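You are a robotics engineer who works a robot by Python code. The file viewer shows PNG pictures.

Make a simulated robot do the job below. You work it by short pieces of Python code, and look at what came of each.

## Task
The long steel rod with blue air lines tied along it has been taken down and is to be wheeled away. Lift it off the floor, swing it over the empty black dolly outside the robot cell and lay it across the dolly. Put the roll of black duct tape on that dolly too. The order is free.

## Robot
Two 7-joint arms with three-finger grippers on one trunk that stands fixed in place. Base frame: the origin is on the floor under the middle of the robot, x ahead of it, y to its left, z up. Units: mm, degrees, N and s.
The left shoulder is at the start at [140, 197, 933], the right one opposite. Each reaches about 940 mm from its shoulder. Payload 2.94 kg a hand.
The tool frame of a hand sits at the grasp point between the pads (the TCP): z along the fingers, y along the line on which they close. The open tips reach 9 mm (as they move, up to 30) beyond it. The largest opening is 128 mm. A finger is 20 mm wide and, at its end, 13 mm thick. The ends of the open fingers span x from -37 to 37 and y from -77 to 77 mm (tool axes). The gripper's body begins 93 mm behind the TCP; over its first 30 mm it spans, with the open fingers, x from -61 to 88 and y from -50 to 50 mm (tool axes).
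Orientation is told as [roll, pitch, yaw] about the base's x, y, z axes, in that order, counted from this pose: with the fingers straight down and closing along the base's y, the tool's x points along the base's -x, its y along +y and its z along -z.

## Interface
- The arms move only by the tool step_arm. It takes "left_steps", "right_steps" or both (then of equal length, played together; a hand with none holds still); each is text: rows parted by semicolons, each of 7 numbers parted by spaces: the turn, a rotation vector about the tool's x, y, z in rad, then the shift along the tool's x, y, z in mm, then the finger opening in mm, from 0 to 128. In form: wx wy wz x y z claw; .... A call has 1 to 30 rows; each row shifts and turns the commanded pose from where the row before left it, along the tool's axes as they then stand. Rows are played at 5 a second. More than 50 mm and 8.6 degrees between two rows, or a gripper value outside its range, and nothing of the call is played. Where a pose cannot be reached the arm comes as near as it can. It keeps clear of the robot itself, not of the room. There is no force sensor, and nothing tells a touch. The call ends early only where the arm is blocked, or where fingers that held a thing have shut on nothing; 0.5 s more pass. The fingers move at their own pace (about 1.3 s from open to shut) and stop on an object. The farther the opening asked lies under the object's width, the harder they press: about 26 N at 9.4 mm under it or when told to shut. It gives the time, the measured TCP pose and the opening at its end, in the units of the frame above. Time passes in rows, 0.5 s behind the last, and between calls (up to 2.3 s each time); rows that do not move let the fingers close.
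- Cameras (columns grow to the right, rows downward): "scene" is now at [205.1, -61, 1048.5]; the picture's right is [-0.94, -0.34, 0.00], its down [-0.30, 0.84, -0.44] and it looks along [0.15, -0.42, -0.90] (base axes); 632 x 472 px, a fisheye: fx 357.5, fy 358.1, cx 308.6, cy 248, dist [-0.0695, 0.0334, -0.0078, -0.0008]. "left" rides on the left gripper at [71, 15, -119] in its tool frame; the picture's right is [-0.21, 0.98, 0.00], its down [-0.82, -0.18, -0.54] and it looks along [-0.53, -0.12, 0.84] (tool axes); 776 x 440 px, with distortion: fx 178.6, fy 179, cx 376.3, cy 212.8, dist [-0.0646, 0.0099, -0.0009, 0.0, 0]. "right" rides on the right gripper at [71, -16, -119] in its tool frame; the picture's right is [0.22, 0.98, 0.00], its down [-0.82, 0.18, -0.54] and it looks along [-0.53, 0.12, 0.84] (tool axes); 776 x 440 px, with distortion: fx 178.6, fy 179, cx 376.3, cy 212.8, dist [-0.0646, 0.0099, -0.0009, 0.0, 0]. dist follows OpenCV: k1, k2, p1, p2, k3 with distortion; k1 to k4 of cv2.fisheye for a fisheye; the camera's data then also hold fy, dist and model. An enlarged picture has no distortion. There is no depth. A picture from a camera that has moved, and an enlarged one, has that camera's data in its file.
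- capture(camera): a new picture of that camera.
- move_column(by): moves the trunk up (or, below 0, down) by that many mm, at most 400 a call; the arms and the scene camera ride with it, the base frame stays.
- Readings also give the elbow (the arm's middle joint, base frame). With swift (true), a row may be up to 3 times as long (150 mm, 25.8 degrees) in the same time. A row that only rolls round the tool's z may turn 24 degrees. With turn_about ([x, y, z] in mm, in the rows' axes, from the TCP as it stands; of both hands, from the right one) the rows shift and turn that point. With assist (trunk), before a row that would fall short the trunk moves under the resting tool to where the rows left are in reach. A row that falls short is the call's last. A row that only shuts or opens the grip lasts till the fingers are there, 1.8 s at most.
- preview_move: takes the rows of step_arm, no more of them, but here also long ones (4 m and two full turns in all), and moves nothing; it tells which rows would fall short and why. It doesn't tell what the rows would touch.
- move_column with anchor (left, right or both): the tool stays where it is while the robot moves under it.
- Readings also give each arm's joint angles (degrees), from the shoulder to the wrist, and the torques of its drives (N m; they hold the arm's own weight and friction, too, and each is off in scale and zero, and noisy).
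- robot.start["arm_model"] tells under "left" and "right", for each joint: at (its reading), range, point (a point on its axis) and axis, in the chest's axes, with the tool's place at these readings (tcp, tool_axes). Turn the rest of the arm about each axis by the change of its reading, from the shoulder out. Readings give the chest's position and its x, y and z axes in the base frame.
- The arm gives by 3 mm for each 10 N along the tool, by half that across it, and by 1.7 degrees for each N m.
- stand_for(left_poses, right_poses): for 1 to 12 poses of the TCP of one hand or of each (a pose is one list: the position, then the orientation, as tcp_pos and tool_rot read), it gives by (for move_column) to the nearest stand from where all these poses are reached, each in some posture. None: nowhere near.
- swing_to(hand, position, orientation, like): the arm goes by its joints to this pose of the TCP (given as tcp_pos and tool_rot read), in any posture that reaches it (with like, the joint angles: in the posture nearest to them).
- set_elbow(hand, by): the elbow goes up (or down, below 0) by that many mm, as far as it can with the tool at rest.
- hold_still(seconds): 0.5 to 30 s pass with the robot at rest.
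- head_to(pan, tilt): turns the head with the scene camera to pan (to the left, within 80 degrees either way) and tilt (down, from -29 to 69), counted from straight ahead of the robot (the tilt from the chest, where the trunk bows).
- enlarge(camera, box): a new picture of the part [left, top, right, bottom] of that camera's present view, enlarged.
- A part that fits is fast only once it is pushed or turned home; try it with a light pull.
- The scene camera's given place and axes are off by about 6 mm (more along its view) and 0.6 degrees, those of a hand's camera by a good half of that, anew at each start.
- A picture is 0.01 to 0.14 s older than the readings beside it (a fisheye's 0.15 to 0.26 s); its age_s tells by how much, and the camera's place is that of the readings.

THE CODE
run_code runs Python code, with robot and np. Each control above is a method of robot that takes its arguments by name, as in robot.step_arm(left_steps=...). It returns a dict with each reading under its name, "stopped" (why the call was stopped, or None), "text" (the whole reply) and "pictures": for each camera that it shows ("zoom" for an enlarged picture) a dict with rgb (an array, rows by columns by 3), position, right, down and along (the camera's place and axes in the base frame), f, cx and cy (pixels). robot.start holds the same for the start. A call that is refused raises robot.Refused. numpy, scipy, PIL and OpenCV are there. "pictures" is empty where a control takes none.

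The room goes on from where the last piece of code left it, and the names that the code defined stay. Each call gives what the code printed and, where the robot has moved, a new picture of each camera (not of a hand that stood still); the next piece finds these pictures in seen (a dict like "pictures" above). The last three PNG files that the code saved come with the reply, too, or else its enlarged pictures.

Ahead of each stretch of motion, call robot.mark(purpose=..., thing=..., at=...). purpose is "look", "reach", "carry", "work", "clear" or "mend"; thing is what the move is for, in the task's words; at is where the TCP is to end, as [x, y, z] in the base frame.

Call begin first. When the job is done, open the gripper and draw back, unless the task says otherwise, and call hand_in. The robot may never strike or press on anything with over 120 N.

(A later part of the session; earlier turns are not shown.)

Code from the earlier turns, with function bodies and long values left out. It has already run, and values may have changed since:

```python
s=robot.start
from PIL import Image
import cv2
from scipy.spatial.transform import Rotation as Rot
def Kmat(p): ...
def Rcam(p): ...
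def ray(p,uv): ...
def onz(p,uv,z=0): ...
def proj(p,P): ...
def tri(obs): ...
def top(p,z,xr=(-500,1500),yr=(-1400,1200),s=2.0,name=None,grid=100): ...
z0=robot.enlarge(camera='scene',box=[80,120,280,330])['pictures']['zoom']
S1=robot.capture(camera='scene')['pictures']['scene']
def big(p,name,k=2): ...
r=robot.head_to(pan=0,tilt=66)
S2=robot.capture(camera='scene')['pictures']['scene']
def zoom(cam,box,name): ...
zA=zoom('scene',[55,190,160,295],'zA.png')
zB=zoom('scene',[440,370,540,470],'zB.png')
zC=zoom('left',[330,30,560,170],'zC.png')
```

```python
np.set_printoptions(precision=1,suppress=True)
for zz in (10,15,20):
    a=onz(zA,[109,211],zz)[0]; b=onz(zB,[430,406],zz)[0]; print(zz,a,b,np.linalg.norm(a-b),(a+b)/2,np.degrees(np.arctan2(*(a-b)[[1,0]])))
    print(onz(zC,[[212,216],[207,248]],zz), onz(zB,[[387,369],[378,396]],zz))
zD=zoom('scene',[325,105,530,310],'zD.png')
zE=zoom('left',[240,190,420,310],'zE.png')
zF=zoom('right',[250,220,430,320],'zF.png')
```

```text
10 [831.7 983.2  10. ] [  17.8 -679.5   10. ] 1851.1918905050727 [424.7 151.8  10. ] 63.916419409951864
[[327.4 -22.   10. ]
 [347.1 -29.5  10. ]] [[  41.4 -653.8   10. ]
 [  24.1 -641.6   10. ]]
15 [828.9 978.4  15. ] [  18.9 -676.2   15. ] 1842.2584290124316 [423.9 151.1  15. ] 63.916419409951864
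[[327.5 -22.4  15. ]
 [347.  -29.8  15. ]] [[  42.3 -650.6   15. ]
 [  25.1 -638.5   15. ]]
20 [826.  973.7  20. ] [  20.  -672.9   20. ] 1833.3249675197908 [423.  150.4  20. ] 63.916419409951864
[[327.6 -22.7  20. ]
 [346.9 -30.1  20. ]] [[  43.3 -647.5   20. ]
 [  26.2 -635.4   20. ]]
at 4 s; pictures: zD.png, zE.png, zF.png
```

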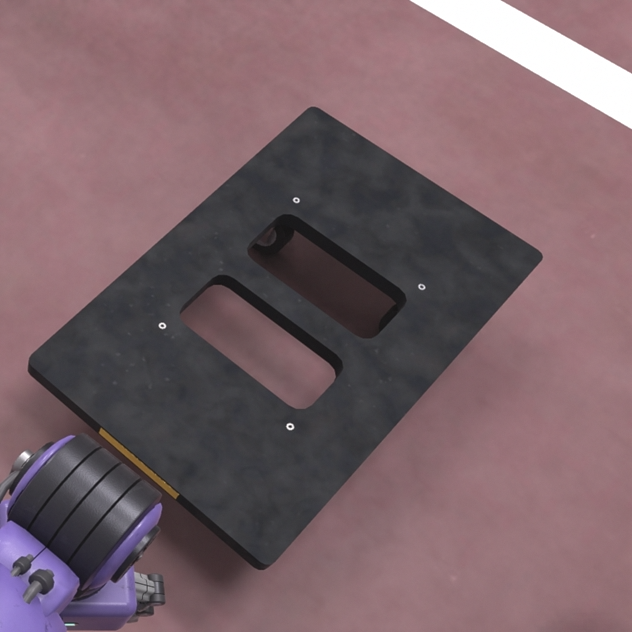

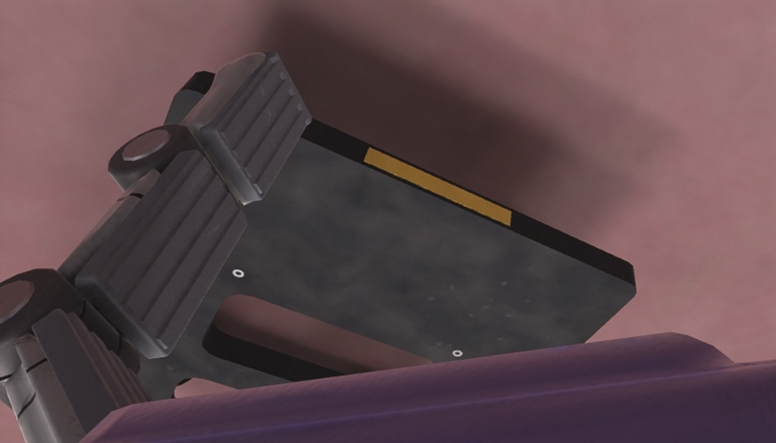

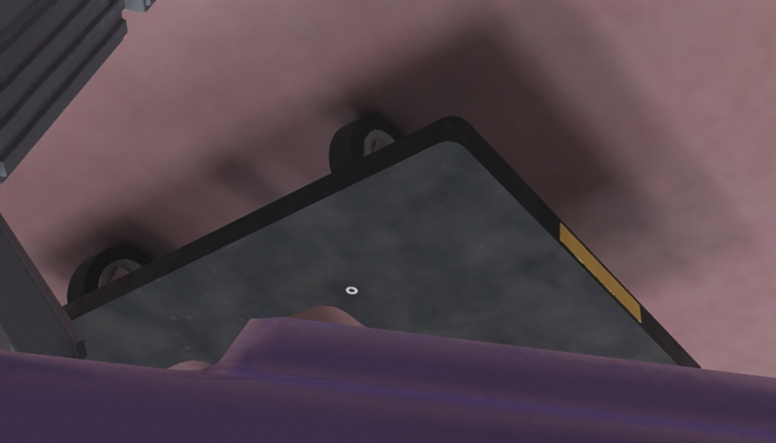

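```python
print(tri([(zD,[290,426.5]),(zE,[238,273]),(zF,[351.5,290]),(z0,[423,372.5])]))
print(tri([(zE,[238,273]),(zF,[351.5,290])]))
print(tri([(zD,[162,325.5]),(zE,[457,353]),(z0,[258,437])]))
H=tri([(zD,[290,426.5]),(zE,[238,273]),(zF,[351.5,290]),(z0,[423,372.5])])[0][2]
print(onz(zD,[[25,361],[266,566],[546,256],[314,103]],H))
print(onz(z0,[[207,592],[541,457],[391,99],[121,187]],H))
print(onz(zD,[[175,313],[305,415],[348,364],[219,269]],H))
print(onz(zD,[[243,250],[371,344],[411,296],[286,209]],H))
zG=zoom('scene',[505,300,565,360],'zG.png')
zH=zoom('left',[95,155,195,220],'zH.png')
zI=zoom('right',[155,130,255,200],'zI.png')
```

```text
(array([ 675.8, -394.4,  137.3]), [1.5900829934490581, 2.617014844398601, 0.5130086201049503, 3.0207631152043826])
(array([ 672. , -393.7,  139.3]), [0.9695146975667697, 0.9695146975668366])
(array([ 821. , -256.6,  131.6]), [1.9513874456567117, 2.2561978114108077, 2.4337983410808732])
[[ 764.1  -78.5  137.3]
 [ 502.8 -339.   137.3]
 [ 923.3 -769.5  137.3]
 [1192.7 -509.8  137.3]]
[[ 771.8  -81.1  137.3]
 [ 499.8 -342.9  137.3]
 [ 931.5 -775.   137.3]
 [1197.6 -510.1  137.3]]
[[ 834.4 -271.8  137.3]
 [ 689.9 -413.5  137.3]
 [ 760.3 -478.3  137.3]
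 [ 902.2 -336.2  137.3]]
[[ 932.5 -371.7  137.3]
 [ 789.  -512.5  137.3]
 [ 860.5 -578.1  137.3]
 [1000.5 -439.2  137.3]]
at 4 s; pictures: zG.png, zH.png, zI.png
```

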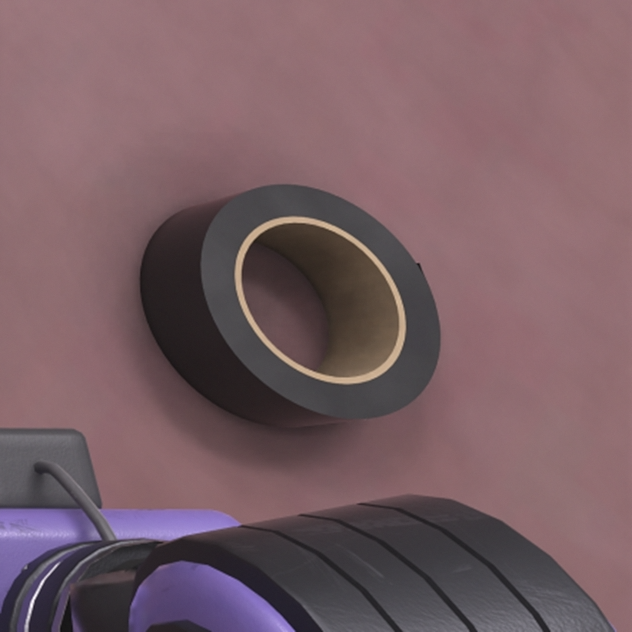

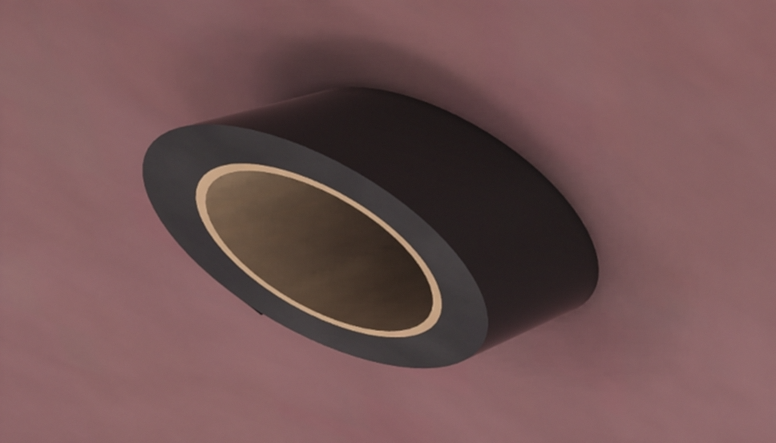

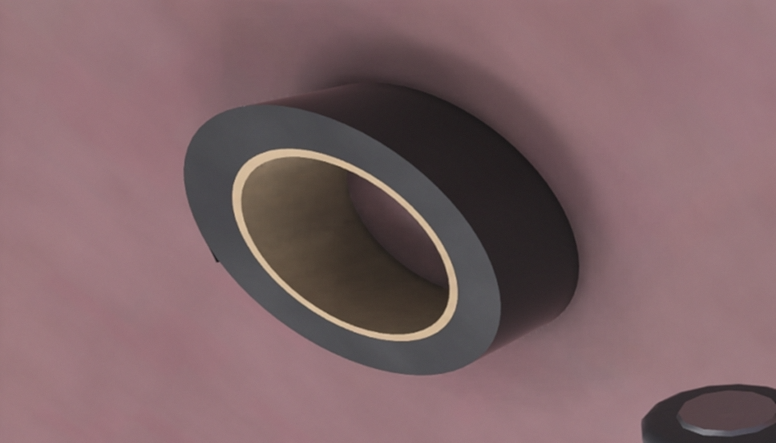

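```python
def circ(P):
    A=np.c_[2*P[:,:2],np.ones(len(P))]; q=np.linalg.lstsq(A,(P[:,:2]**2).sum(1),rcond=None)[0]; return q[:2],np.sqrt(q[2]+q[0]**2+q[1]**2)
pts={'G':(zG,[[201,265],[285,184],[440,337],[357,419]]),'H':(zH,[[143,172],[203,124],[488,324],[428,368]]),'I':(zI,[[184,172],[262,104],[500,308],[422,375]])}
for zz in (44,48,52):
    for k,(p,uv) in pts.items(): print(zz,k,circ(onz(p,uv,zz)))
print(tri([(zG,[420,264]),(zH,[261,315]),(zI,[215,262])]))
print(circ(onz(zI,[[370,82],[500,130],[578,262],[560,312]],0)), circ(onz(zH,[[355,87],[598,270],[500,141],[585,303]],0)))
def sf(**k):
    try:
        r=robot.stand_for(**k); return r['text']
    except Exception as e: return 'ERR '+str(e)
print(sf(right_poses=[[390,-772,28,0,0,0]]))
print(sf(left_poses=[[424,151,20,0,0,64]]))
print(sf(right_poses=[[424,151,20,0,0,64]]))
print(sf(left_poses=[[700,-280,155,0,0,45]]))
print(sf(right_poses=[[700,-280,155,0,0,45]]))
print(sf(right_poses=[[848,-425,155,0,0,45]]))
```

```text
44 G (array([ 389.6, -778.2]), np.float64(57.673071597802505))
44 H (array([ 389.7, -787.5]), np.float64(58.336926746814434))
44 I (array([ 397.7, -780.9]), np.float64(58.174818454508376))
48 G (array([ 389. , -775.1]), np.float64(57.44286274998679))
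48 H (array([ 389.2, -780.8]), np.float64(57.797893004634396))
48 I (array([ 395.5, -776.9]), np.float64(57.62921640569082))
52 G (array([ 388.5, -772. ]), np.float64(57.21265390217705))
52 H (array([ 388.7, -774. ]), np.float64(57.25885926245788))
52 I (array([ 393.3, -773. ]), np.float64(57.08361435687921))
(array([ 406.1, -822.7,   57.5]), [1.6816816857967842, 1.2237400533388216, 1.627471331102955])
(array([ 393.7, -775.2]), np.float64(56.575190708161635)) (array([ 389.2, -781.3]), np.float64(58.01417348077042))
by: None
by: -100.0
by: None
by: None
by: None
by: None
at 4 s; pictures: scene
```

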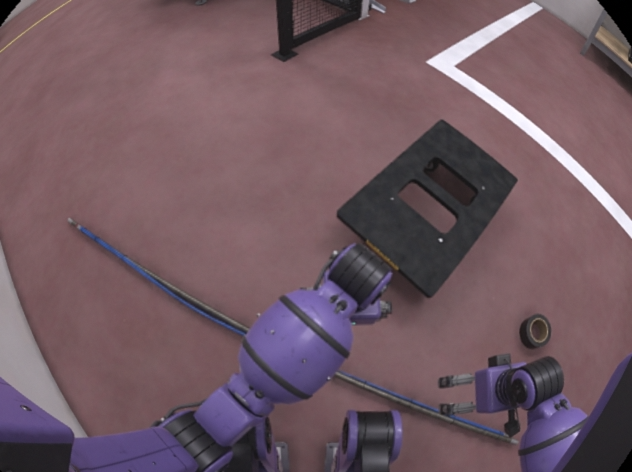

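```python
R0=np.diag([-1.,1,-1])
def rpy2R(r): return Rot.from_euler('xyz',r,degrees=True).as_matrix()@R0
def R2rpy(R): return Rot.from_matrix(R@R0.T).as_euler('xyz',degrees=True)
def unit(v): v=np.array(v,float); return v/np.linalg.norm(v)
def Rzy(z,y):
    z=unit(z); y=np.array(y,float); y=unit(y-z*(y@z)); return np.c_[np.cross(y,z),y,z]
def dirv(az): return np.array([np.cos(np.radians(az)),np.sin(np.radians(az)),0])
def tiltz(az,t): return dirv(az)*np.sin(np.radians(t))+np.array([0,0,-np.cos(np.radians(t))])
def pose(p,R): return [float(x) for x in list(p)+list(R2rpy(R))]
import time
t=time.time()
for tl in (0,10,20,30,40):
    print('tape',tl,[sf(right_poses=[pose([391,-776,30],Rzy(tiltz(-72,tl),dirv(18+o)))]) for o in (0,180)], sf(right_poses=[pose([376,-730,35],Rzy(tiltz(-72,tl),dirv(108)))]))
print(time.time()-t)
for tl in (0,15,30,45):
    print('dolly',tl,[sf(left_poses=[pose([x,y,160],Rzy(tiltz(-40,tl),dirv(140)))]) for x,y in ((700,-100),(750,-150),(800,-150),(850,-200),(720,-300),(780,-360))])
    print('dollyR',tl,[sf(right_poses=[pose([x,y,160],Rzy(tiltz(-25,tl),dirv(155)))]) for x,y in ((600,-340),(650,-500),(720,-300),(760,-515),(848,-426))])
```

```text
tape 0 ['by: None', 'by: None'] by: None
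tape 10 ['by: None', 'by: None'] by: None
tape 20 ['by: None', 'by: None'] by: None
tape 30 ['by: None', 'by: None'] by: None
tape 40 ['by: None', 'by: None'] by: None
0.6427419185638428
dolly 0 ['by: None', 'by: None', 'by: None', 'by: None', 'by: None', 'by: None']
dollyR 0 ['by: -100.0', 'by: None', 'by: None', 'by: None', 'by: None']
dolly 15 ['by: None', 'by: None', 'by: None', 'by: None', 'by: None', 'by: None']
dollyR 15 ['by: -100.0', 'by: None', 'by: None', 'by: None', 'by: None']
dolly 30 ['by: None', 'by: None', 'by: None', 'by: None', 'by: None', 'by: None']
dollyR 30 ['by: -100.0', 'by: -100.0', 'by: -100.0', 'by: None', 'by: None']
dolly 45 ['by: -100.0', 'by: None', 'by: None', 'by: None', 'by: None', 'by: None']
dollyR 45 ['by: -100.0', 'by: -100.0', 'by: -100.0', 'by: None', 'by: None']
at 4 s; pictures: scene
```

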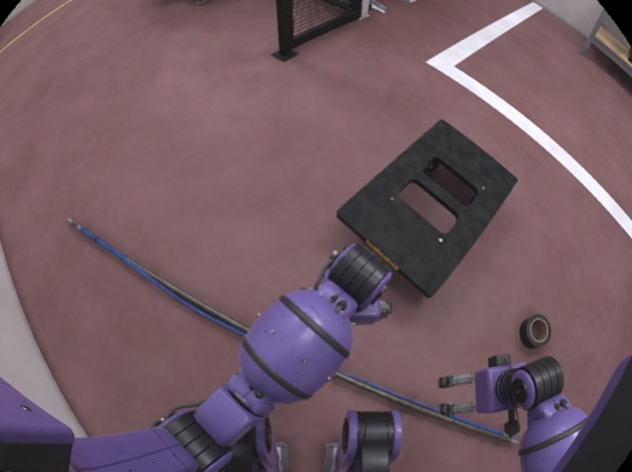

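```python
robot.mark(purpose='reach',thing='steel rod',at=[408,-68,201])
r=robot.move_column(by=-156)
print(r['text']); last=r
```

```text
time: 5.2
left_tcp_pos: [407.3, -70.4, 320.1]
left_tool_rot: [0.1, 0.0, 0.0]
left_gripper_width: 128.0
left_joint angles: [47.1, 6.8, -36.1, 100.7, 2.2, -100.8, 49.1]
left_joint torques: [9.31, -5.25, 0.62, 8.43, -0.01, -0.1, 0.04]
left_elbow: [189.3, 183.8, 526.3]
left hand out of reach, approached as far as the arm can: row 1 (row 1: the arm would meet the robot's body; short by 118.0 mm and 0.0 degrees)
right_tcp_pos: [233.6, -340.7, 313.9]
right_tool_rot: [0.1, 0.0, 0.0]
right_gripper_width: 127.7
right_joint angles: [-4.3, 29.3, 7.2, 124.0, 26.4, -74.9, 9.7]
right_joint torques: [-7.23, 7.63, 3.57, 8.04, -0.02, 0.09, -0.12]
right_elbow: [-81.5, -378.1, 669.9]
trunk travel left (down, up): [-118.0, 429.0]
chest position: [123.4, 0.5, 909.6]
chest axes: [[0.7156, 0.0, -0.6986], [0.0, 1.0, -0.0001], [0.6986, 0.0, 0.7156]]
head pan, tilt: [0.1, 66.0]
at 5 s; pictures: scene, right, left
```

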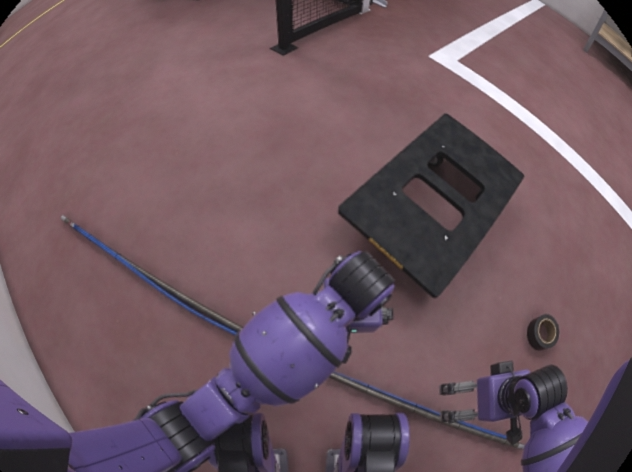

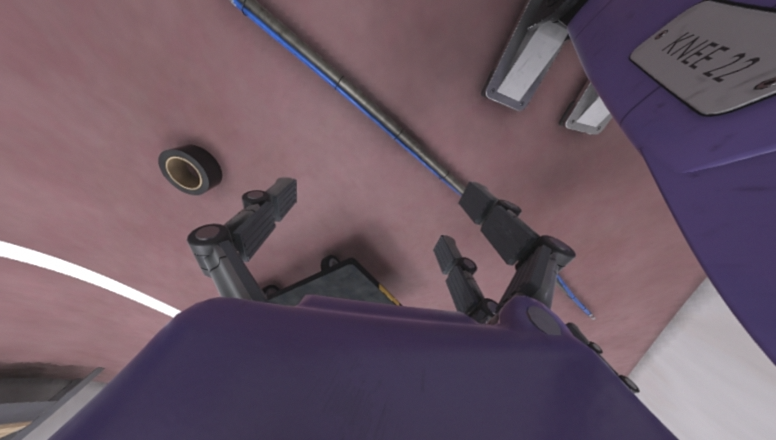

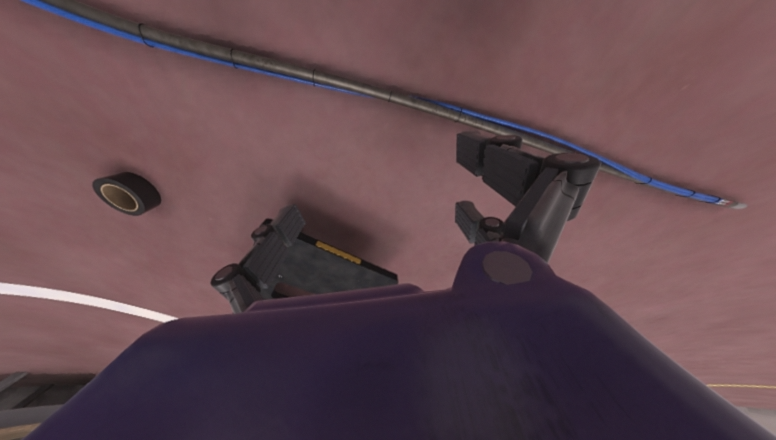

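```python
from scipy.optimize import least_squares
AM=s['arm_model']
def fk(h,q,ch,full=False):
    m=AM[h]; R=np.eye(3); t=np.zeros(3); pts=[]
    for i in range(7):
        p=np.array(m['point'][i]); pts.append(R@p+t)
        Ri=Rot.from_rotvec(unit(m['axis'][i])*np.radians(q[i]-m['at'][i])).as_matrix()
        t=t+R@(p-Ri@p); R=R@Ri
    cp,cR=ch
    P=cR@(R@np.array(m['tcp'])+t)+cp; Rt=cR@R@np.array(m['tool_axes']).T
    if full: return P,Rt,[cR@p+cp for p in pts]
    return P,Rt
def chest(r): return np.array(r['chest position']),np.array(r['chest axes']).T
for h in('left','right'):
    P,R,pts=fk(h,last[h+'_joint angles'],chest(last),True); print(h,P,R2rpy(R),pts[1],pts[3],pts[5])
def ik(h,p,R,ch,q0,w=0.02):
    lo,hi=np.array(AM[h]['range']).T; q0=np.clip(np.array(q0,float),lo+.1,hi-.1)
    def f(q):
        P,Rt=fk(h,q,ch); return np.r_[P-p,300*Rot.from_matrix(Rt@R.T).as_rotvec(),w*(q-q0)]
    o=least_squares(f,q0,bounds=(lo,hi)); return o.x,np.linalg.norm(o.fun[:6])
chB=(np.array([160,0,775.]),Rot.from_euler('y',51,degrees=True).as_matrix())
C=np.array([424,151.5,0]); u=dirv(63.9)
def Rg(az,tilt,flip=False): return Rzy(tiltz(az-90,tilt),dirv(az+90)*(-1 if flip else 1))
for flip in (False,True):
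  for h,d,tl in (('left',300,10),('right',-300,0),('right',-380,0)):
    q,e=ik(h,C+u*d+[0,0,30],Rg(63.9,tl,flip),chB,last[h+'_joint angles']); print(h,flip,d,q,round(e,1),fk(h,q,chB,True)[2][3])
    q,e=ik(h,np.array([735,-312,160])+dirv(72)*d,Rg(72,tl+33,flip),chB,q); print('   place',q,round(e,1),fk(h,q,chB,True)[2][3])
P1=dict(seen)
zJ=zoom('scene',[130,255,250,345],'zJ.png')
zK=zoom('scene',[320,350,440,440],'zK.png')
for z in (zJ,zK):
    print(proj(z,[C+u*d+[0,0,15] for d in (500,400,300,200,100,-200,-300,-400,-500)]))
```

```text
left [407.4 -69.3 319.8] [ 0.1 -0.1  0.1] [153.6 197.  889.3] [185.8 183.  525.6] [407.  -69.9 557.8]
right [ 233.2 -339.9  314.5] [-0.   0.   0.1] [ 136.6 -198.1  896.8] [ -81.6 -380.   667.2] [ 233.2 -339.7  552.5]
left False 300 [ 48.7  31.8  14.9  60.4  35.4 -58.9  46.5] 0.0 [234.6 353.2 424.6]
   place [ 78.7  -2.3  14.6  52.4  -5.8 -34.   79.2] 0.0 [361.8  96.1 441.4]
right False -300 [ 26.2  23.9 -29.8  98.6   2.2 -67.4 -21.8] 0.0 [  69.9 -316.8  426. ]
   place [ 43.5  65.4 -15.1  63.7  54.  -24.7 -66.2] 0.0 [ 250.3 -498.   554.9]
right False -380 [ 19.   30.7 -26.2 101.2   6.4 -60.7 -24.4] 0.0 [  40.3 -363.8  459.5]
   place [  44.4   55.4   10.9   49.3   66.8  -33.2 -107. ] 0.1 [ 243.6 -469.6  515.3]
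left True 300 [  50.    51.5  -22.3   60.5   59.3  -43.  -115. ] 0.1 [263.2 434.7 484.7]
   place [ 78.8  11.4 -15.   52.4   1.5 -34.6 -74.5] 0.0 [385.1 162.9 440.7]
right True -300 [ 21.2 -23.   17.1  98.3 -15.6 -60.9 101.4] 0.0 [ 20.  -55.6 457.7]
   place [ 51.3  33.3  40.2  64.1  31.5 -50.4  70.7] 0.0 [ 249.1 -369.4  435.2]
right True -380 [ 19.8 -23.   28.1 101.2  -6.5 -60.6  87.9] 0.0 [ 10.6 -61.8 460. ]
   place [ 55.1  38.6  51.   49.9  37.  -50.   53.5] 0.0 [ 275.7 -395.5  457.4]
[[  11.9  134.2]
 [ 130.   195.2]
 [ 252.2  258.4]
 [ 378.8  323.9]
 [ 510.   391.8]
 [ 934.   611.1]
 [1086.4  689.9]
 [1245.   771.9]
 [1410.1  857.3]]
[[-922.4 -334.2]
 [-804.9 -273.5]
 [-683.2 -210.5]
 [-557.2 -145.4]
 [-426.6  -77.8]
 [  -4.4  140.5]
 [ 147.4  219. ]
 [ 305.2  300.7]
 [ 469.6  385.6]]
at 5 s; pictures: zJ.png, zK.png
```

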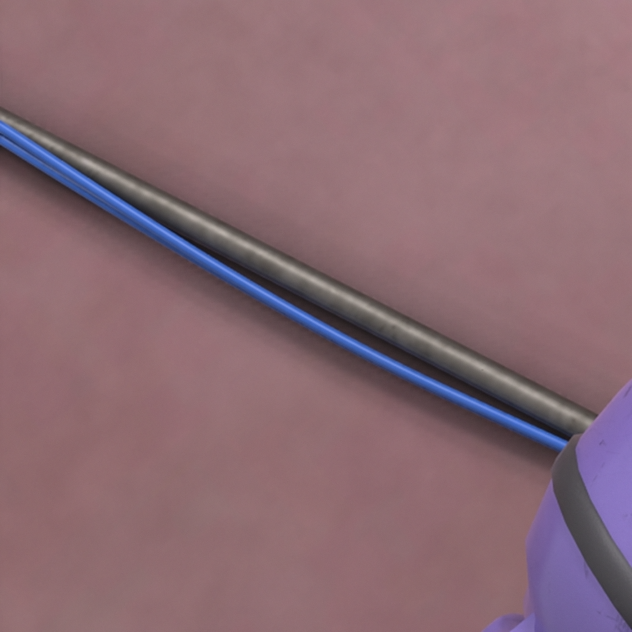

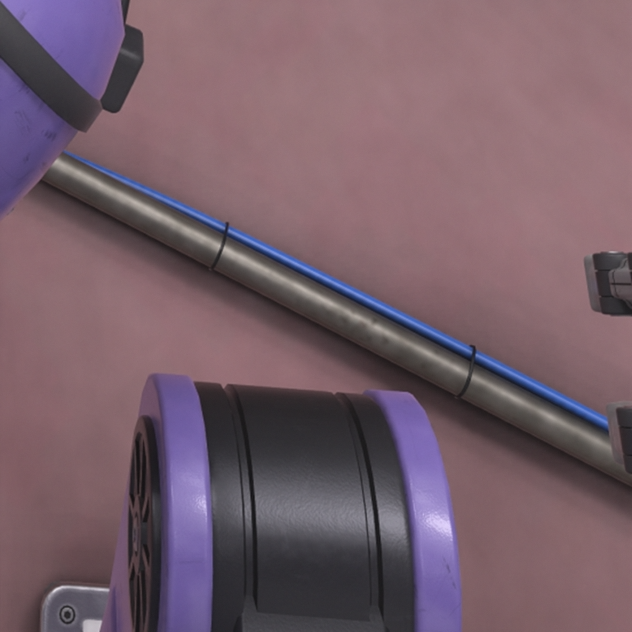

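```python
for d in (-100,-200,-250,-300,-350,-400,-450):
    print(d,[sf(right_poses=[pose(C+u*d+[0,0,z],Rg(63.9,0))]) for z in (30,100,170,240,300)])
for d in (200,250,300,350):
    print(d,[sf(left_poses=[pose(C+u*d+[0,0,z],Rg(63.9,10))]) for z in (30,100,170,240,300)])
N0=np.array([634.5,-210.5,0]); es=dirv(-45.3); el=dirv(44.7)
for az in (64,68,72):
  for sd in (120,140,160,180):
    Cp=N0+es*sd+[0,0,155]
    out=[]
    for h,d,tl in (('left',300,43),('right',-380,33)):
        q,e=ik(h,Cp+dirv(az)*d-Rg(az,tl)[:,2]*12,Rg(az,tl),chB,last[h+'_joint angles']); out.append((round(q[3]),round(e)))
    print(az,sd,out)
```

```text
-100 ['by: None', 'by: None', 'by: None', 'by: None', 'by: None']
-200 ['by: None', 'by: None', 'by: 100.0', 'by: 100.0', 'by: 200.0']
-250 ['by: None', 'by: None', 'by: 100.0', 'by: 100.0', 'by: 200.0']
-300 ['by: None', 'by: None', 'by: 0.0', 'by: 0.0', 'by: 100.0']
-350 ['by: None', 'by: None', 'by: 0.0', 'by: 0.0', 'by: 100.0']
-400 ['by: None', 'by: None', 'by: 0.0', 'by: 0.0', 'by: 0.0']
-450 ['by: None', 'by: None', 'by: 0.0', 'by: 0.0', 'by: 0.0']
200 ['by: -100.0', 'by: -100.0', 'by: -100.0', 'by: 0.0', 'by: 0.0']
250 ['by: -100.0', 'by: -100.0', 'by: -100.0', 'by: -100.0', 'by: 0.0']
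300 ['by: None', 'by: -100.0', 'by: -100.0', 'by: -100.0', 'by: 0.0']
350 ['by: None', 'by: -100.0', 'by: -100.0', 'by: -100.0', 'by: -100.0']
64 120 [(48, 0), (74, 0)]
64 140 [(41, 0), (69, 0)]
64 160 [(31, 0), (64, 0)]
64 180 [(11, 2), (58, 0)]
68 120 [(56, 0), (68, 0)]
68 140 [(50, 0), (62, 0)]
68 160 [(43, 0), (56, 0)]
68 180 [(34, 0), (49, 0)]
72 120 [(62, 0), (60, 0)]
72 140 [(57, 0), (53, 0)]
72 160 [(51, 0), (46, 0)]
72 180 [(44, 0), (37, 0)]
at 5 s; pictures: scene
```

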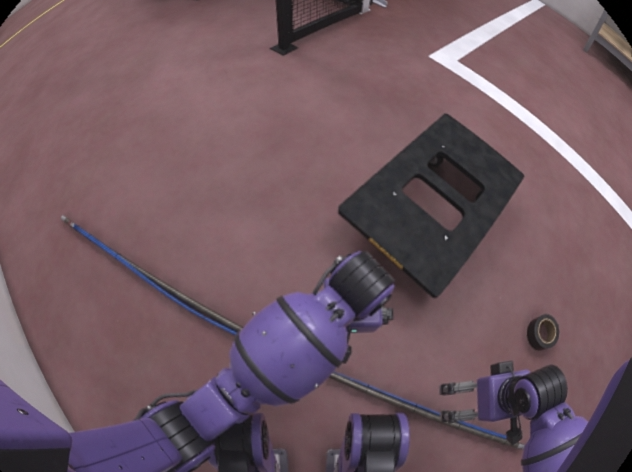

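```python
print(sf(right_poses=[pose([600,-340,160],Rg(63.9,15))]), sf(right_poses=[pose([720,-300,160],Rg(63.9,35))]))
for d in (-300,-400,-450,-500,-550,-600,-700):
    print(d,[sf(right_poses=[pose(C+u*d+[0,0,30],Rg(63.9,tl,fl))]) for tl in (0,-10,-20) for fl in (False,True)])
for tl in (0,10,20,30,40):
    print('tape',tl,[sf(right_poses=[pose([391,-776,30],Rzy(tiltz(-70,tl),dirv(20+o)))]) for o in (0,180)], sf(right_poses=[pose([376,-730,35],Rzy(tiltz(-70,tl),dirv(110)))]))
```

```text
by: -100.0 by: -100.0
-300 ['by: None', 'by: None', 'by: None', 'by: None', 'by: None', 'by: None']
-400 ['by: None', 'by: None', 'by: None', 'by: None', 'by: None', 'by: None']
-450 ['by: None', 'by: None', 'by: None', 'by: None', 'by: None', 'by: None']
-500 ['by: -100.0', 'by: -100.0', 'by: -100.0', 'by: -100.0', 'by: -100.0', 'by: -100.0']
-550 ['by: -100.0', 'by: -100.0', 'by: -100.0', 'by: -100.0', 'by: -100.0', 'by: -100.0']
-600 ['by: -100.0', 'by: -100.0', 'by: -100.0', 'by: -100.0', 'by: -100.0', 'by: -100.0']
-700 ['by: -100.0', 'by: -100.0', 'by: -100.0', 'by: -100.0', 'by: -100.0', 'by: -100.0']
tape 0 ['by: None', 'by: None'] by: None
tape 10 ['by: None', 'by: None'] by: None
tape 20 ['by: None', 'by: None'] by: None
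tape 30 ['by: None', 'by: None'] by: None
tape 40 ['by: None', 'by: None'] by: None
at 5 s; pictures: scene
```

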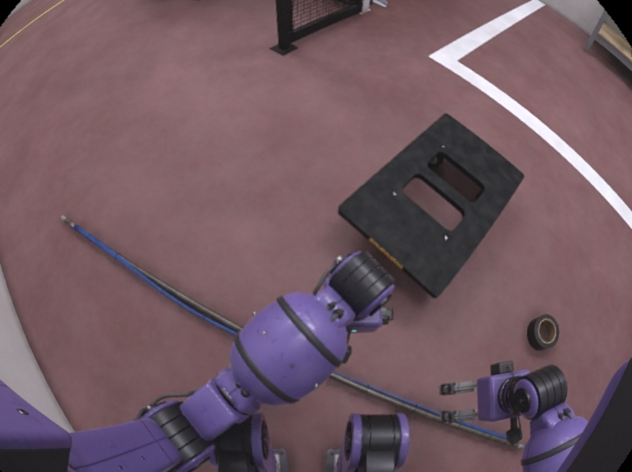

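```python
def cur(h,r=None):
    r=r or last; return np.array(r[h+'_tcp_pos'],float),rpy2R(r[h+'_tool_rot'])
def rows(start,poses,grips):
    p0,R0_=start; out=[]
    if np.isscalar(grips): grips=[grips]*len(poses)
    for (p,R),g in zip(poses,grips):
        w=Rot.from_matrix(R0_.T@R).as_rotvec(); t=R0_.T@(np.array(p)-p0)
        out.append(' '.join(['%.5f'%x for x in w]+['%.2f'%x for x in t]+['%.1f'%g])); p0,R0_=np.array(p,float),R
    return '; '.join(out)
def pv(**k):
    try: return robot.preview_move(**k)['text']
    except Exception as e: return 'ERR '+str(e)
for z in (300,240,170,130,100,70):
    p=C+u*300+[0,0,z]; R=Rg(63.9,10)
    q,e=ik('left',p,R,chest(last),last['left_joint angles'])
    print(z,q[3].round(),round(e),pv(left_steps=rows(cur('left'),[(C+u*300+[0,0,320],R),(p,R)],70)))
for d in (-300,-400,-450,-500):
    p=C+u*d+[0,0,25]; R=Rg(63.9,0)
    q,e=ik('right',p,R,chest(last),last['right_joint angles'])
    print(d,q[3].round(),round(e),pv(right_steps=rows(cur('right'),[(C+u*d+[0,0,200],R),(p,R)],70)))
```

```text
300 83.0 0 every row is in reach
240 72.0 0 every row is in reach
170 54.0 0 every row is in reach
130 38.0 0 every row is in reach
100 11.0 2 every row is in reach
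70 10.0 24 left hand would fall short: row 2 (row 2: the arm is stretched; short by 31.0 mm and 0.0 degrees; the last pose is in reach with the trunk moved by -100.0 mm; with assist the robot looks for a place from which the rows are in reach)
-300 56.0 0 right hand would fall short: row 2 (row 2: the arm would meet the robot's body; short by 79.0 mm and 0.0 degrees; no clear posture reaches the last pose from here; with assist the robot looks for a place from which the rows are in reach)
-400 61.0 0 right hand would fall short: row 2 (row 2: the arm would meet the robot's body; short by 79.0 mm and 0.0 degrees; no clear posture reaches the last pose from here; with assist the robot looks for a place from which the rows are in reach)
-450 61.0 0 right hand would fall short: row 2 (row 2: the arm would meet the robot's body; short by 79.0 mm and 0.0 degrees; no clear posture reaches the last pose from here; with assist the robot looks for a place from which the rows are in reach)
-500 60.0 0 every row is in reach
at 5 s; pictures: scene
```

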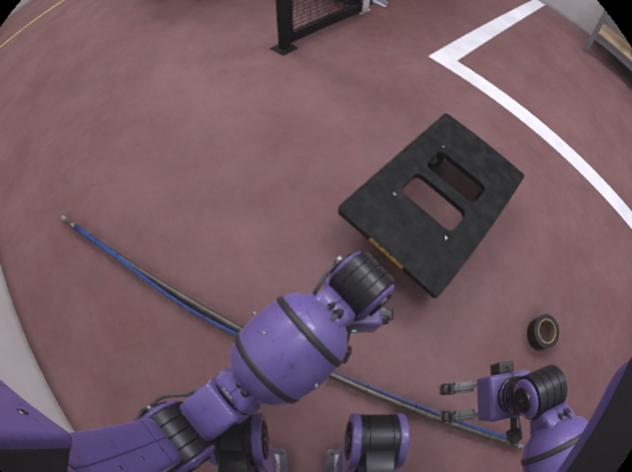

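```python
from scipy.spatial.transform import Slerp
def ease(n,a=0.3):
    t=(np.arange(n)+.5)/n; v=np.minimum(1,np.minimum(t,1-t)/a); return np.cumsum(v)/v.sum()
def lin(a,b,n):
    sl=Slerp([0,1],Rot.from_matrix([a[1],b[1]]))
    return [(a[0]+(np.array(b[0])-a[0])*t,sl(min(t,1)).as_matrix()) for t in ease(n)]
cmd={h:cur(h) for h in('left','right')}
def show(r):
    print('\n'.join(l for l in r['text'].split('\n') if not l.startswith(('head','chest axes'))), '\nstopped',r['stopped'])
def go(L=None,R=None,gl=None,gr=None,check=True,**kw):
    global last
    k={}
    if L is not None: k['left_steps']=rows(cmd['left'],L,gl)
    if R is not None: k['right_steps']=rows(cmd['right'],R,gr)
    if check:
        t=pv(**k)
        if 'every row is in reach' not in t: raise RuntimeError(t)
    last=robot.step_arm(**k,**kw)
    if L is not None: cmd['left']=L[-1]
    if R is not None: cmd['right']=R[-1]
    show(last)
    for h in cmd: print(h,'err',cur(h)[0]-cmd[h][0],np.degrees(Rot.from_matrix(cur(h)[1]@cmd[h][1].T).as_rotvec()))
    return last
dL,dR=270,-510
tL=(C+u*dL+[0,0,270],Rg(63.9,0)); tR=(C+u*dR+[0,0,270],Rg(63.9,0))
print(sf(left_poses=[pose(C+u*dL+[0,0,152],Rg(63.9,0))]),[sf(right_poses=[pose(C+u*dR+[0,0,z],Rg(63.9,0)),pose([720,-300,160],Rg(63.9,35))]) for z in (32,100,152,200,250)])
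print(pv(left_steps=rows(cmd['left'],lin(cmd['left'],tL,15),80),right_steps=rows(cmd['right'],lin(cmd['right'],tR,15),70)))
```

```text
by: -100.0 ['by: -100.0', 'by: -100.0', 'by: -100.0', 'by: -100.0', 'by: -100.0']
every row is in reach
at 5 s; pictures: scene
```

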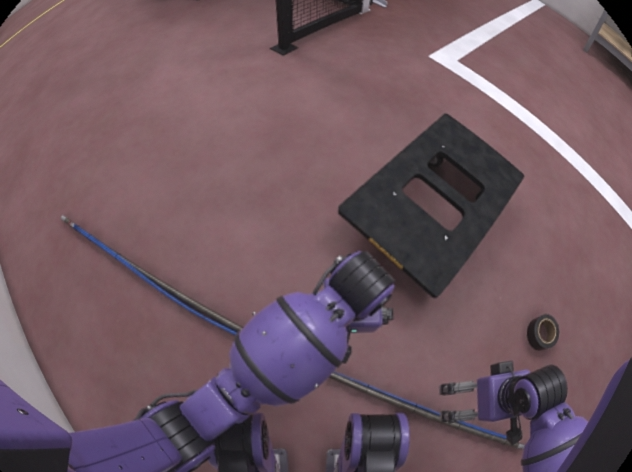

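```python
robot.mark(purpose='reach',thing='steel rod',at=[float(x) for x in C+u*dL+[0,0,33]])
go(lin(cmd['left'],tL,15),lin(cmd['right'],tR,15),80,70)
if last['stopped'] is None:
    last=robot.move_column(by=last['trunk travel left (down, up)'][0]); print(last['text'])
```

```text
time: 8.5
left_tcp_pos: [543.2, 394.5, 266.6]
left_tool_rot: [-0.1, 0.3, 64.1]
left_gripper_width: 79.5
left_joint angles: [45.5, 28.5, 16.6, 78.5, 22.9, -85.8, 56.5]
left_joint torques: [9.33, 13.09, 4.29, 8.2, 0.02, -0.22, 0.04]
left_elbow: [212.7, 340.2, 557.7]
right_tcp_pos: [200.3, -306.0, 270.0]
right_tool_rot: [0.1, 0.2, 64.1]
right_gripper_width: 70.4
right_joint angles: [-2.2, 47.7, -16.2, 119.5, 19.7, -59.9, -27.0]
right_joint torques: [-7.04, 9.15, 2.35, 7.52, 0.12, -0.12, -0.09]
right_elbow: [-23.0, -465.4, 703.7]
left joints allow a turn about the tool's z of: [260.0, -170.0]
right joints allow a turn about the tool's z of: [130.0, -250.0]
trunk travel left (down, up): [-118.0, 429.0]
chest position: [123.3, 0.6, 910.0] 
stopped None
left err [ 0.4  0.5 -3.4] [-0.3  0.   0.2]
right err [0.7 0.5 0. ] [-0.1  0.2  0.2]
time: 10.5
left_tcp_pos: [541.6, 393.8, 150.2]
left_tool_rot: [0.0, 0.2, 64.0]
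left_gripper_width: 79.5
left_joint angles: [44.9, 25.9, 20.2, 81.8, 20.6, -85.5, 54.3]
left_joint torques: [8.59, 11.37, 3.61, 7.68, -0.11, -0.08, 0.11]
left_elbow: [216.5, 328.3, 443.9]
right_tcp_pos: [199.0, -306.0, 151.8]
right_tool_rot: [-0.1, 0.2, 63.9]
right_gripper_width: 70.4
right_joint angles: [-0.2, 51.9, -21.5, 117.9, 15.7, -54.4, -19.4]
right_joint torques: [-8.21, 8.42, 1.65, 6.88, -0.01, 0.05, -0.11]
right_elbow: [12.1, -477.2, 611.2]
trunk travel left (down, up): [0.0, 547.0]
chest position: [151.5, 0.1, 803.5]
chest axes: [[0.6749, 0.0, -0.7379], [0.0, 1.0, 0.0], [0.7379, 0.0, 0.6749]]
head pan, tilt: [0.1, 66.0]
at 10 s; pictures: scene, right, left
```

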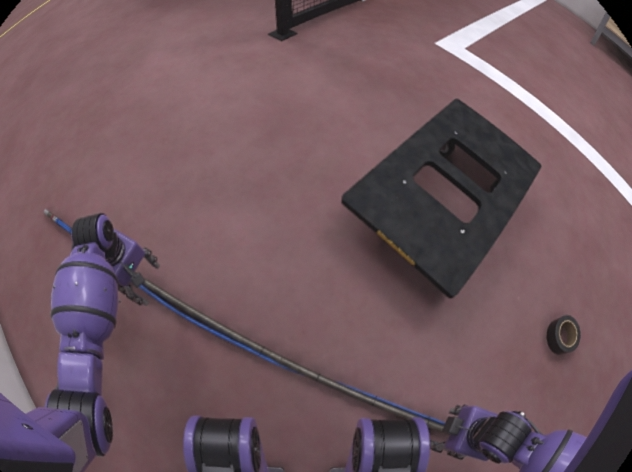

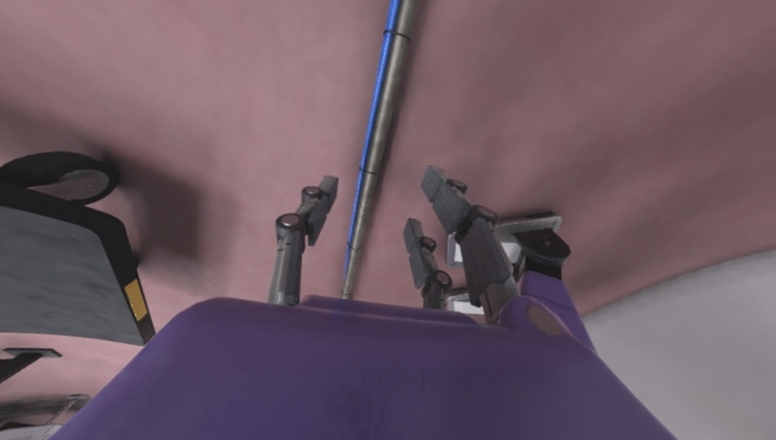

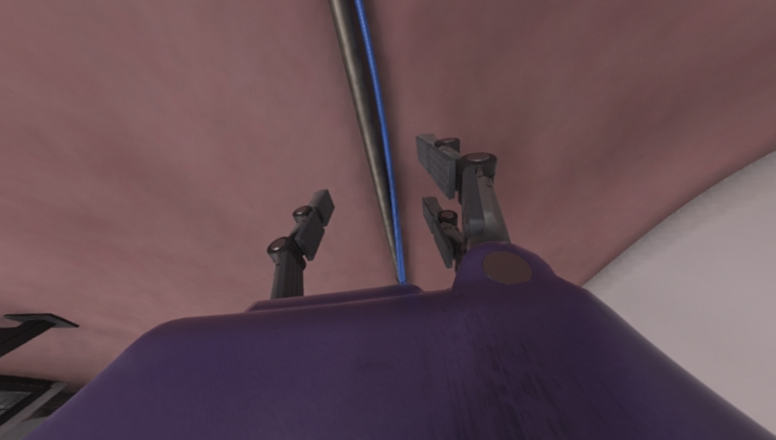

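```python
P2=dict(seen); chB=chest(last)
cmd={h:cur(h) for h in('left','right')}
zL=zoom('left',[300,80,460,240],'zL.png')
zR=zoom('right',[290,90,450,260],'zR.png')
n=dirv(63.9-90)
for z,d,nm in ((zL,dL,'zL.png'),(zR,dR,'zR.png')):
    im=z['rgb'].copy()
    for dd in (-60,-27,0,27,60):
        for o in (-10.5,0,10.5):
            uv=proj(z,C+u*(d+dd)+n*o+[0,0,15])[0]; cv2.circle(im,(int(round(uv[0])),int(round(uv[1]))),1,(0,255,0),-1)
    Image.fromarray(im).resize((1552,880)).save(nm)
def wd(h,p,R):
    q,e=ik(h,p,R,chB,last[h+'_joint angles']); P,_,pts=fk(h,q,chB,True)
    return round(np.linalg.norm(p-238*R[:,2]-pts[1]))
for az in (60,64,68):
  for sd in (100,120,140,160):
    Cp=N0+es*sd+[0,0,150]+dirv(az)*20
    print(az,sd,[[wd(h,Cp+dirv(az)*d-Rg(az,tl)[:,2]*18,Rg(az,tl)) for h,d in (('left',270),('right',-510))] for tl in (25,35,45)])
```

```text
60 100 [[712, 637], [695, 628], [689, 631]]
60 120 [[726, 650], [709, 641], [701, 643]]
60 140 [[741, 665], [723, 655], [714, 655]]
60 160 [[756, 679], [737, 669], [728, 667]]
64 100 [[695, 660], [679, 652], [673, 653]]
64 120 [[709, 674], [692, 665], [685, 666]]
64 140 [[723, 689], [705, 678], [698, 678]]
64 160 [[738, 703], [720, 693], [711, 692]]
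68 100 [[679, 683], [663, 675], [657, 676]]
68 120 [[692, 698], [676, 689], [670, 689]]
68 140 [[706, 713], [690, 703], [682, 702]]
68 160 [[721, 729], [703, 718], [695, 716]]
at 10 s; pictures: zL.png, zR.png
```

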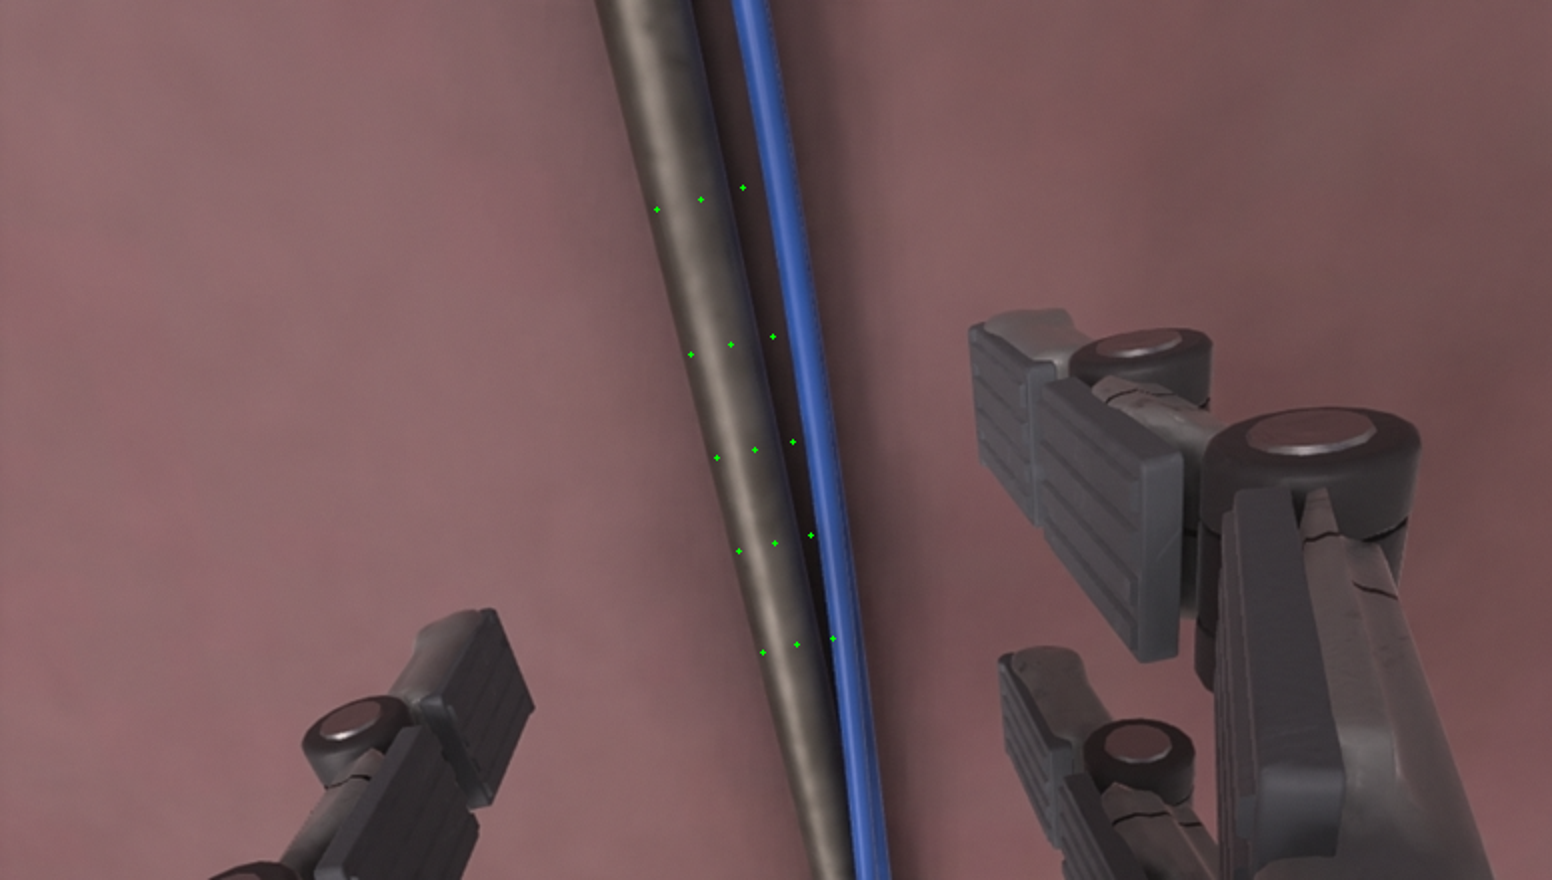

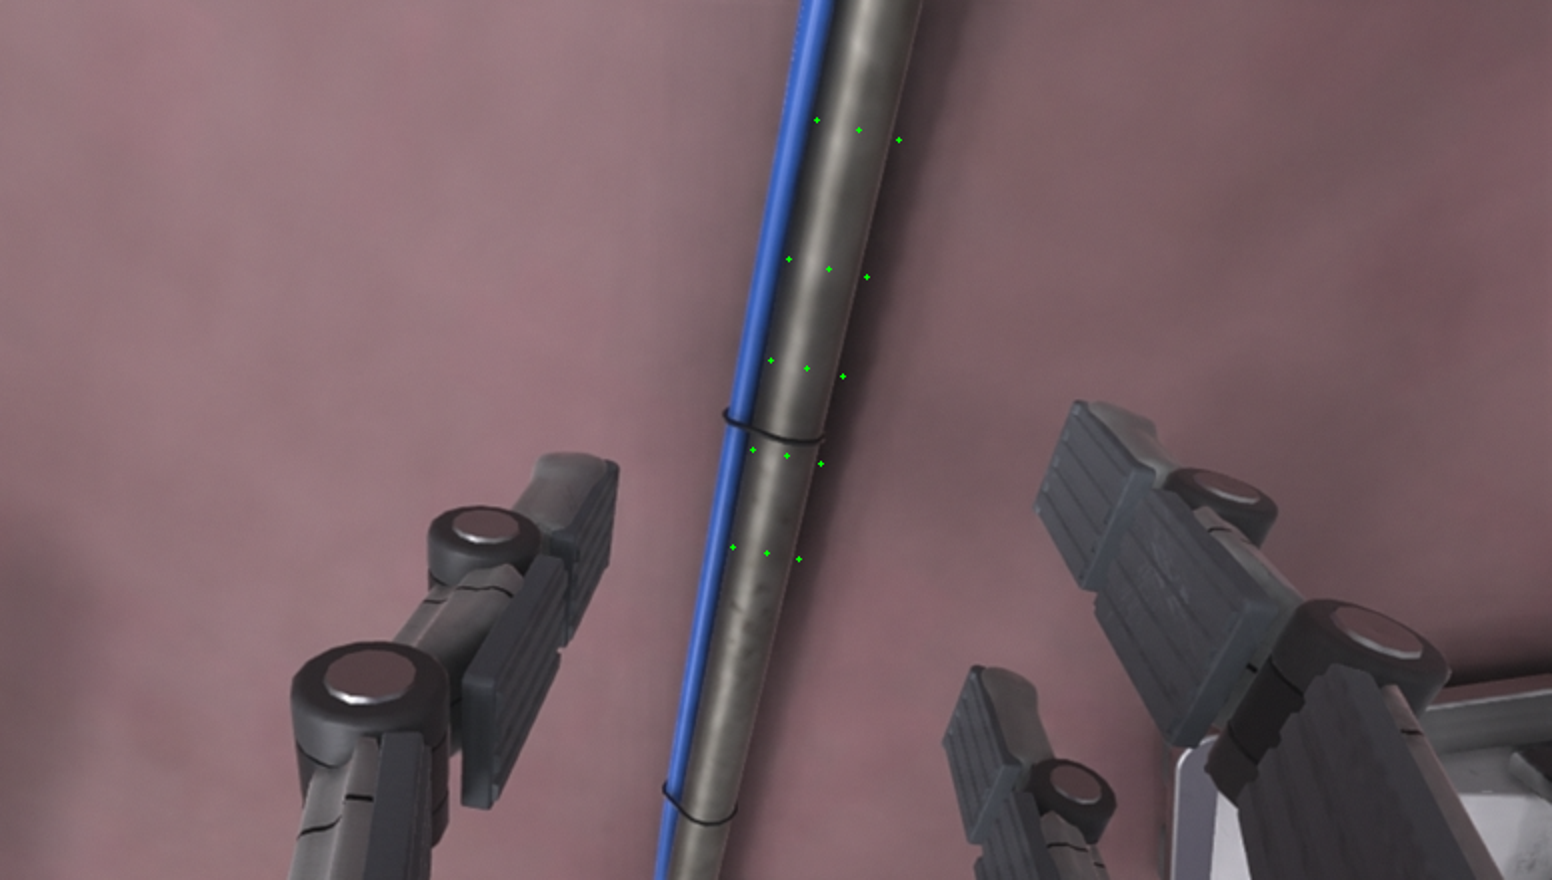

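```python
dL=265
gL=(C+u*dL+n*0+[0,0,33.5],Rg(63.9,0)); gR=(C+u*dR+n*3+[0,0,33],Rg(63.9,0))
robot.mark(purpose='reach',thing='steel rod',at=[float(x) for x in gL[0]])
go(lin(cmd['left'],gL,7),lin(cmd['right'],gR,7),66,56)
tq0={h:np.array(last[h+'_joint torques']) for h in cmd}
if all(30<cur(h)[0][2]<35.5 for h in cmd):
    go([gL]*2,[gR]*2,0,0)
```

```text
time: 12.3
left_tcp_pos: [543.1, 389.9, 33.5]
left_tool_rot: [0.0, -0.1, 63.9]
left_gripper_width: 65.4
left_joint angles: [52.7, 24.5, 18.1, 53.5, 18.3, -64.5, 49.3]
left_joint torques: [9.32, 11.09, 2.37, 6.92, -0.15, -0.22, 0.12]
left_elbow: [265.6, 308.4, 446.4]
right_tcp_pos: [202.8, -309.2, 33.1]
right_tool_rot: [-0.1, 0.2, 63.9]
right_gripper_width: 56.5
right_joint angles: [11.9, 43.1, -28.2, 92.9, 15.4, -43.0, -24.2]
right_joint torques: [-7.56, 8.81, 1.61, 5.9, -0.1, -0.11, -0.01]
right_elbow: [40.7, -431.7, 539.8]
left joints allow a turn about the tool's z of: [250.0, -170.0]
right joints allow a turn about the tool's z of: [130.0, -270.0]
trunk travel left (down, up): [0.0, 547.0]
chest position: [151.5, 0.1, 803.5] 
stopped None
left err [2.5 0.4 0. ] [ 0.1 -0.  -0. ]
right err [ 0.5 -1.4  0.1] [-0.2 -0.   0. ]
time: 13.4
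left_tcp_pos: [540.5, 392.3, 33.0]
left_tool_rot: [0.3, -0.1, 62.9]
left_gripper_width: 36.2
left_joint angles: [52.5, 24.6, 17.9, 53.7, 18.4, -64.5, 48.5]
left_joint torques: [11.84, 10.86, 2.27, 7.43, 0.75, 0.42, 0.52]
left_elbow: [262.6, 306.3, 441.9]
right_tcp_pos: [202.4, -308.1, 32.6]
right_tool_rot: [-0.1, -0.1, 63.4]
right_gripper_width: 28.1
right_joint angles: [11.7, 43.1, -28.1, 92.8, 15.8, -42.6, -24.1]
right_joint torques: [-6.48, 10.52, 1.71, 5.52, -0.29, -0.25, -0.34]
right_elbow: [38.8, -435.5, 538.8]
left joints allow a turn about the tool's z of: [250.0, -170.0]
right joints allow a turn about the tool's z of: [130.0, -270.0]
trunk travel left (down, up): [0.0, 547.0]
chest position: [151.5, 0.1, 803.6] 
stopped None
left err [-0.1  2.8 -0.5] [ 0.2  0.2 -1. ]
right err [ 0.1 -0.3 -0.4] [ 0.  -0.1 -0.5]
at 13 s; pictures: scene, right, left
```

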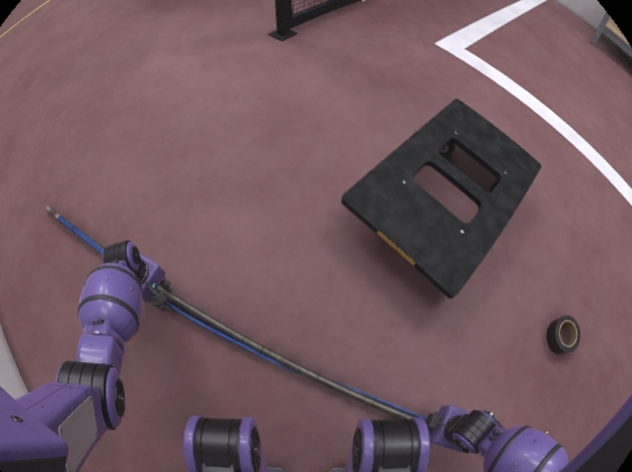

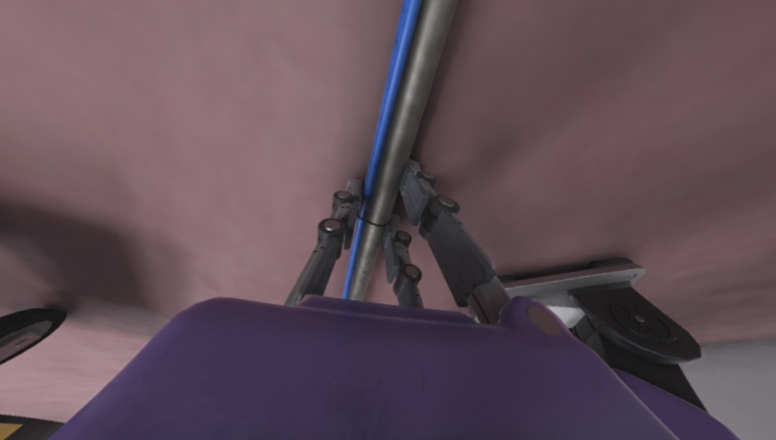

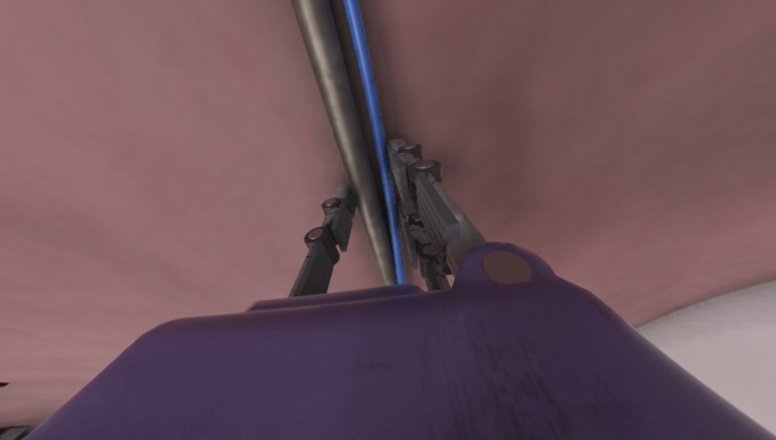

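```python
G0=dict(seen)
rod0=(C+[0,0,15.],Rg(63.9,0))
off={h:(rod0[1].T@(cmd[h][0]-rod0[0]),rod0[1].T@cmd[h][1]) for h in cmd}
def hands(path):
    return [[(p+R@off[h][0],R@off[h][1]) for p,R in path] for h in('left','right')]
def rodpose(sd,az,tl,z,al=20): return (N0+es*sd+[0,0,z]+dirv(az)*al,Rg(az,tl))
rod1=(rod0[0]+[0,0,110]+dirv(-56)*30,Rg(63.9,0))
for sd,az,tl in ((120,66,35),(130,66,37),(140,66,40),(150,66,40)):
    L,R=hands([rod1,rodpose(sd,az,tl,220),rodpose(sd,az,tl,150)])
    print(sd,az,tl,wd('left',*L[-1]),wd('right',*R[-1]),pv(left_steps=rows(cmd['left'],L,0),right_steps=rows(cmd['right'],R,0)))
path=[(rod0[0]+np.array([0,0,110])*t+dirv(-56)*30*t*t,rod0[1]) for t in ease(8,.4)]
L,R=hands(path)
robot.mark(purpose='carry',thing='steel rod',at=[float(x) for x in hands([rodpose(130,66,37,156)])[0][0][0]])
go(L,R,0,0)
```

```text
120 66 35 683 678 every row is in reach
130 66 37 688 684 every row is in reach
140 66 40 692 689 every row is in reach
150 66 40 698 696 every row is in reach
time: 15.4
left_tcp_pos: [557.6, 364.8, 141.8]
left_tool_rot: [0.3, -0.2, 62.9]
left_gripper_width: 36.2
left_joint angles: [47.4, 23.9, 17.8, 80.5, 17.4, -85.1, 55.7]
left_joint torques: [12.89, 11.51, 4.29, 11.4, 0.77, -0.06, 0.64]
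left_elbow: [228.2, 314.6, 439.6]
right_tcp_pos: [221.4, -335.2, 143.0]
right_tool_rot: [0.0, 0.2, 63.5]
right_gripper_width: 28.1
right_joint angles: [2.1, 55.5, -20.8, 114.4, 21.1, -51.5, -20.3]
right_joint torques: [-6.79, 9.0, 2.44, 9.42, 0.17, 0.55, -0.32]
right_elbow: [36.2, -493.3, 614.1]
left joints allow a turn about the tool's z of: [270.0, -170.0]
right joints allow a turn about the tool's z of: [150.0, -250.0]
trunk travel left (down, up): [0.0, 547.0]
chest position: [153.6, -0.4, 804.8] 
stopped None
left err [ 0.2  0.2 -1.7] [ 0.3  0.2 -1. ]
right err [ 2.3 -2.5  0. ] [-0.2  0.1 -0.4]
at 15 s; pictures: scene, right, left
```

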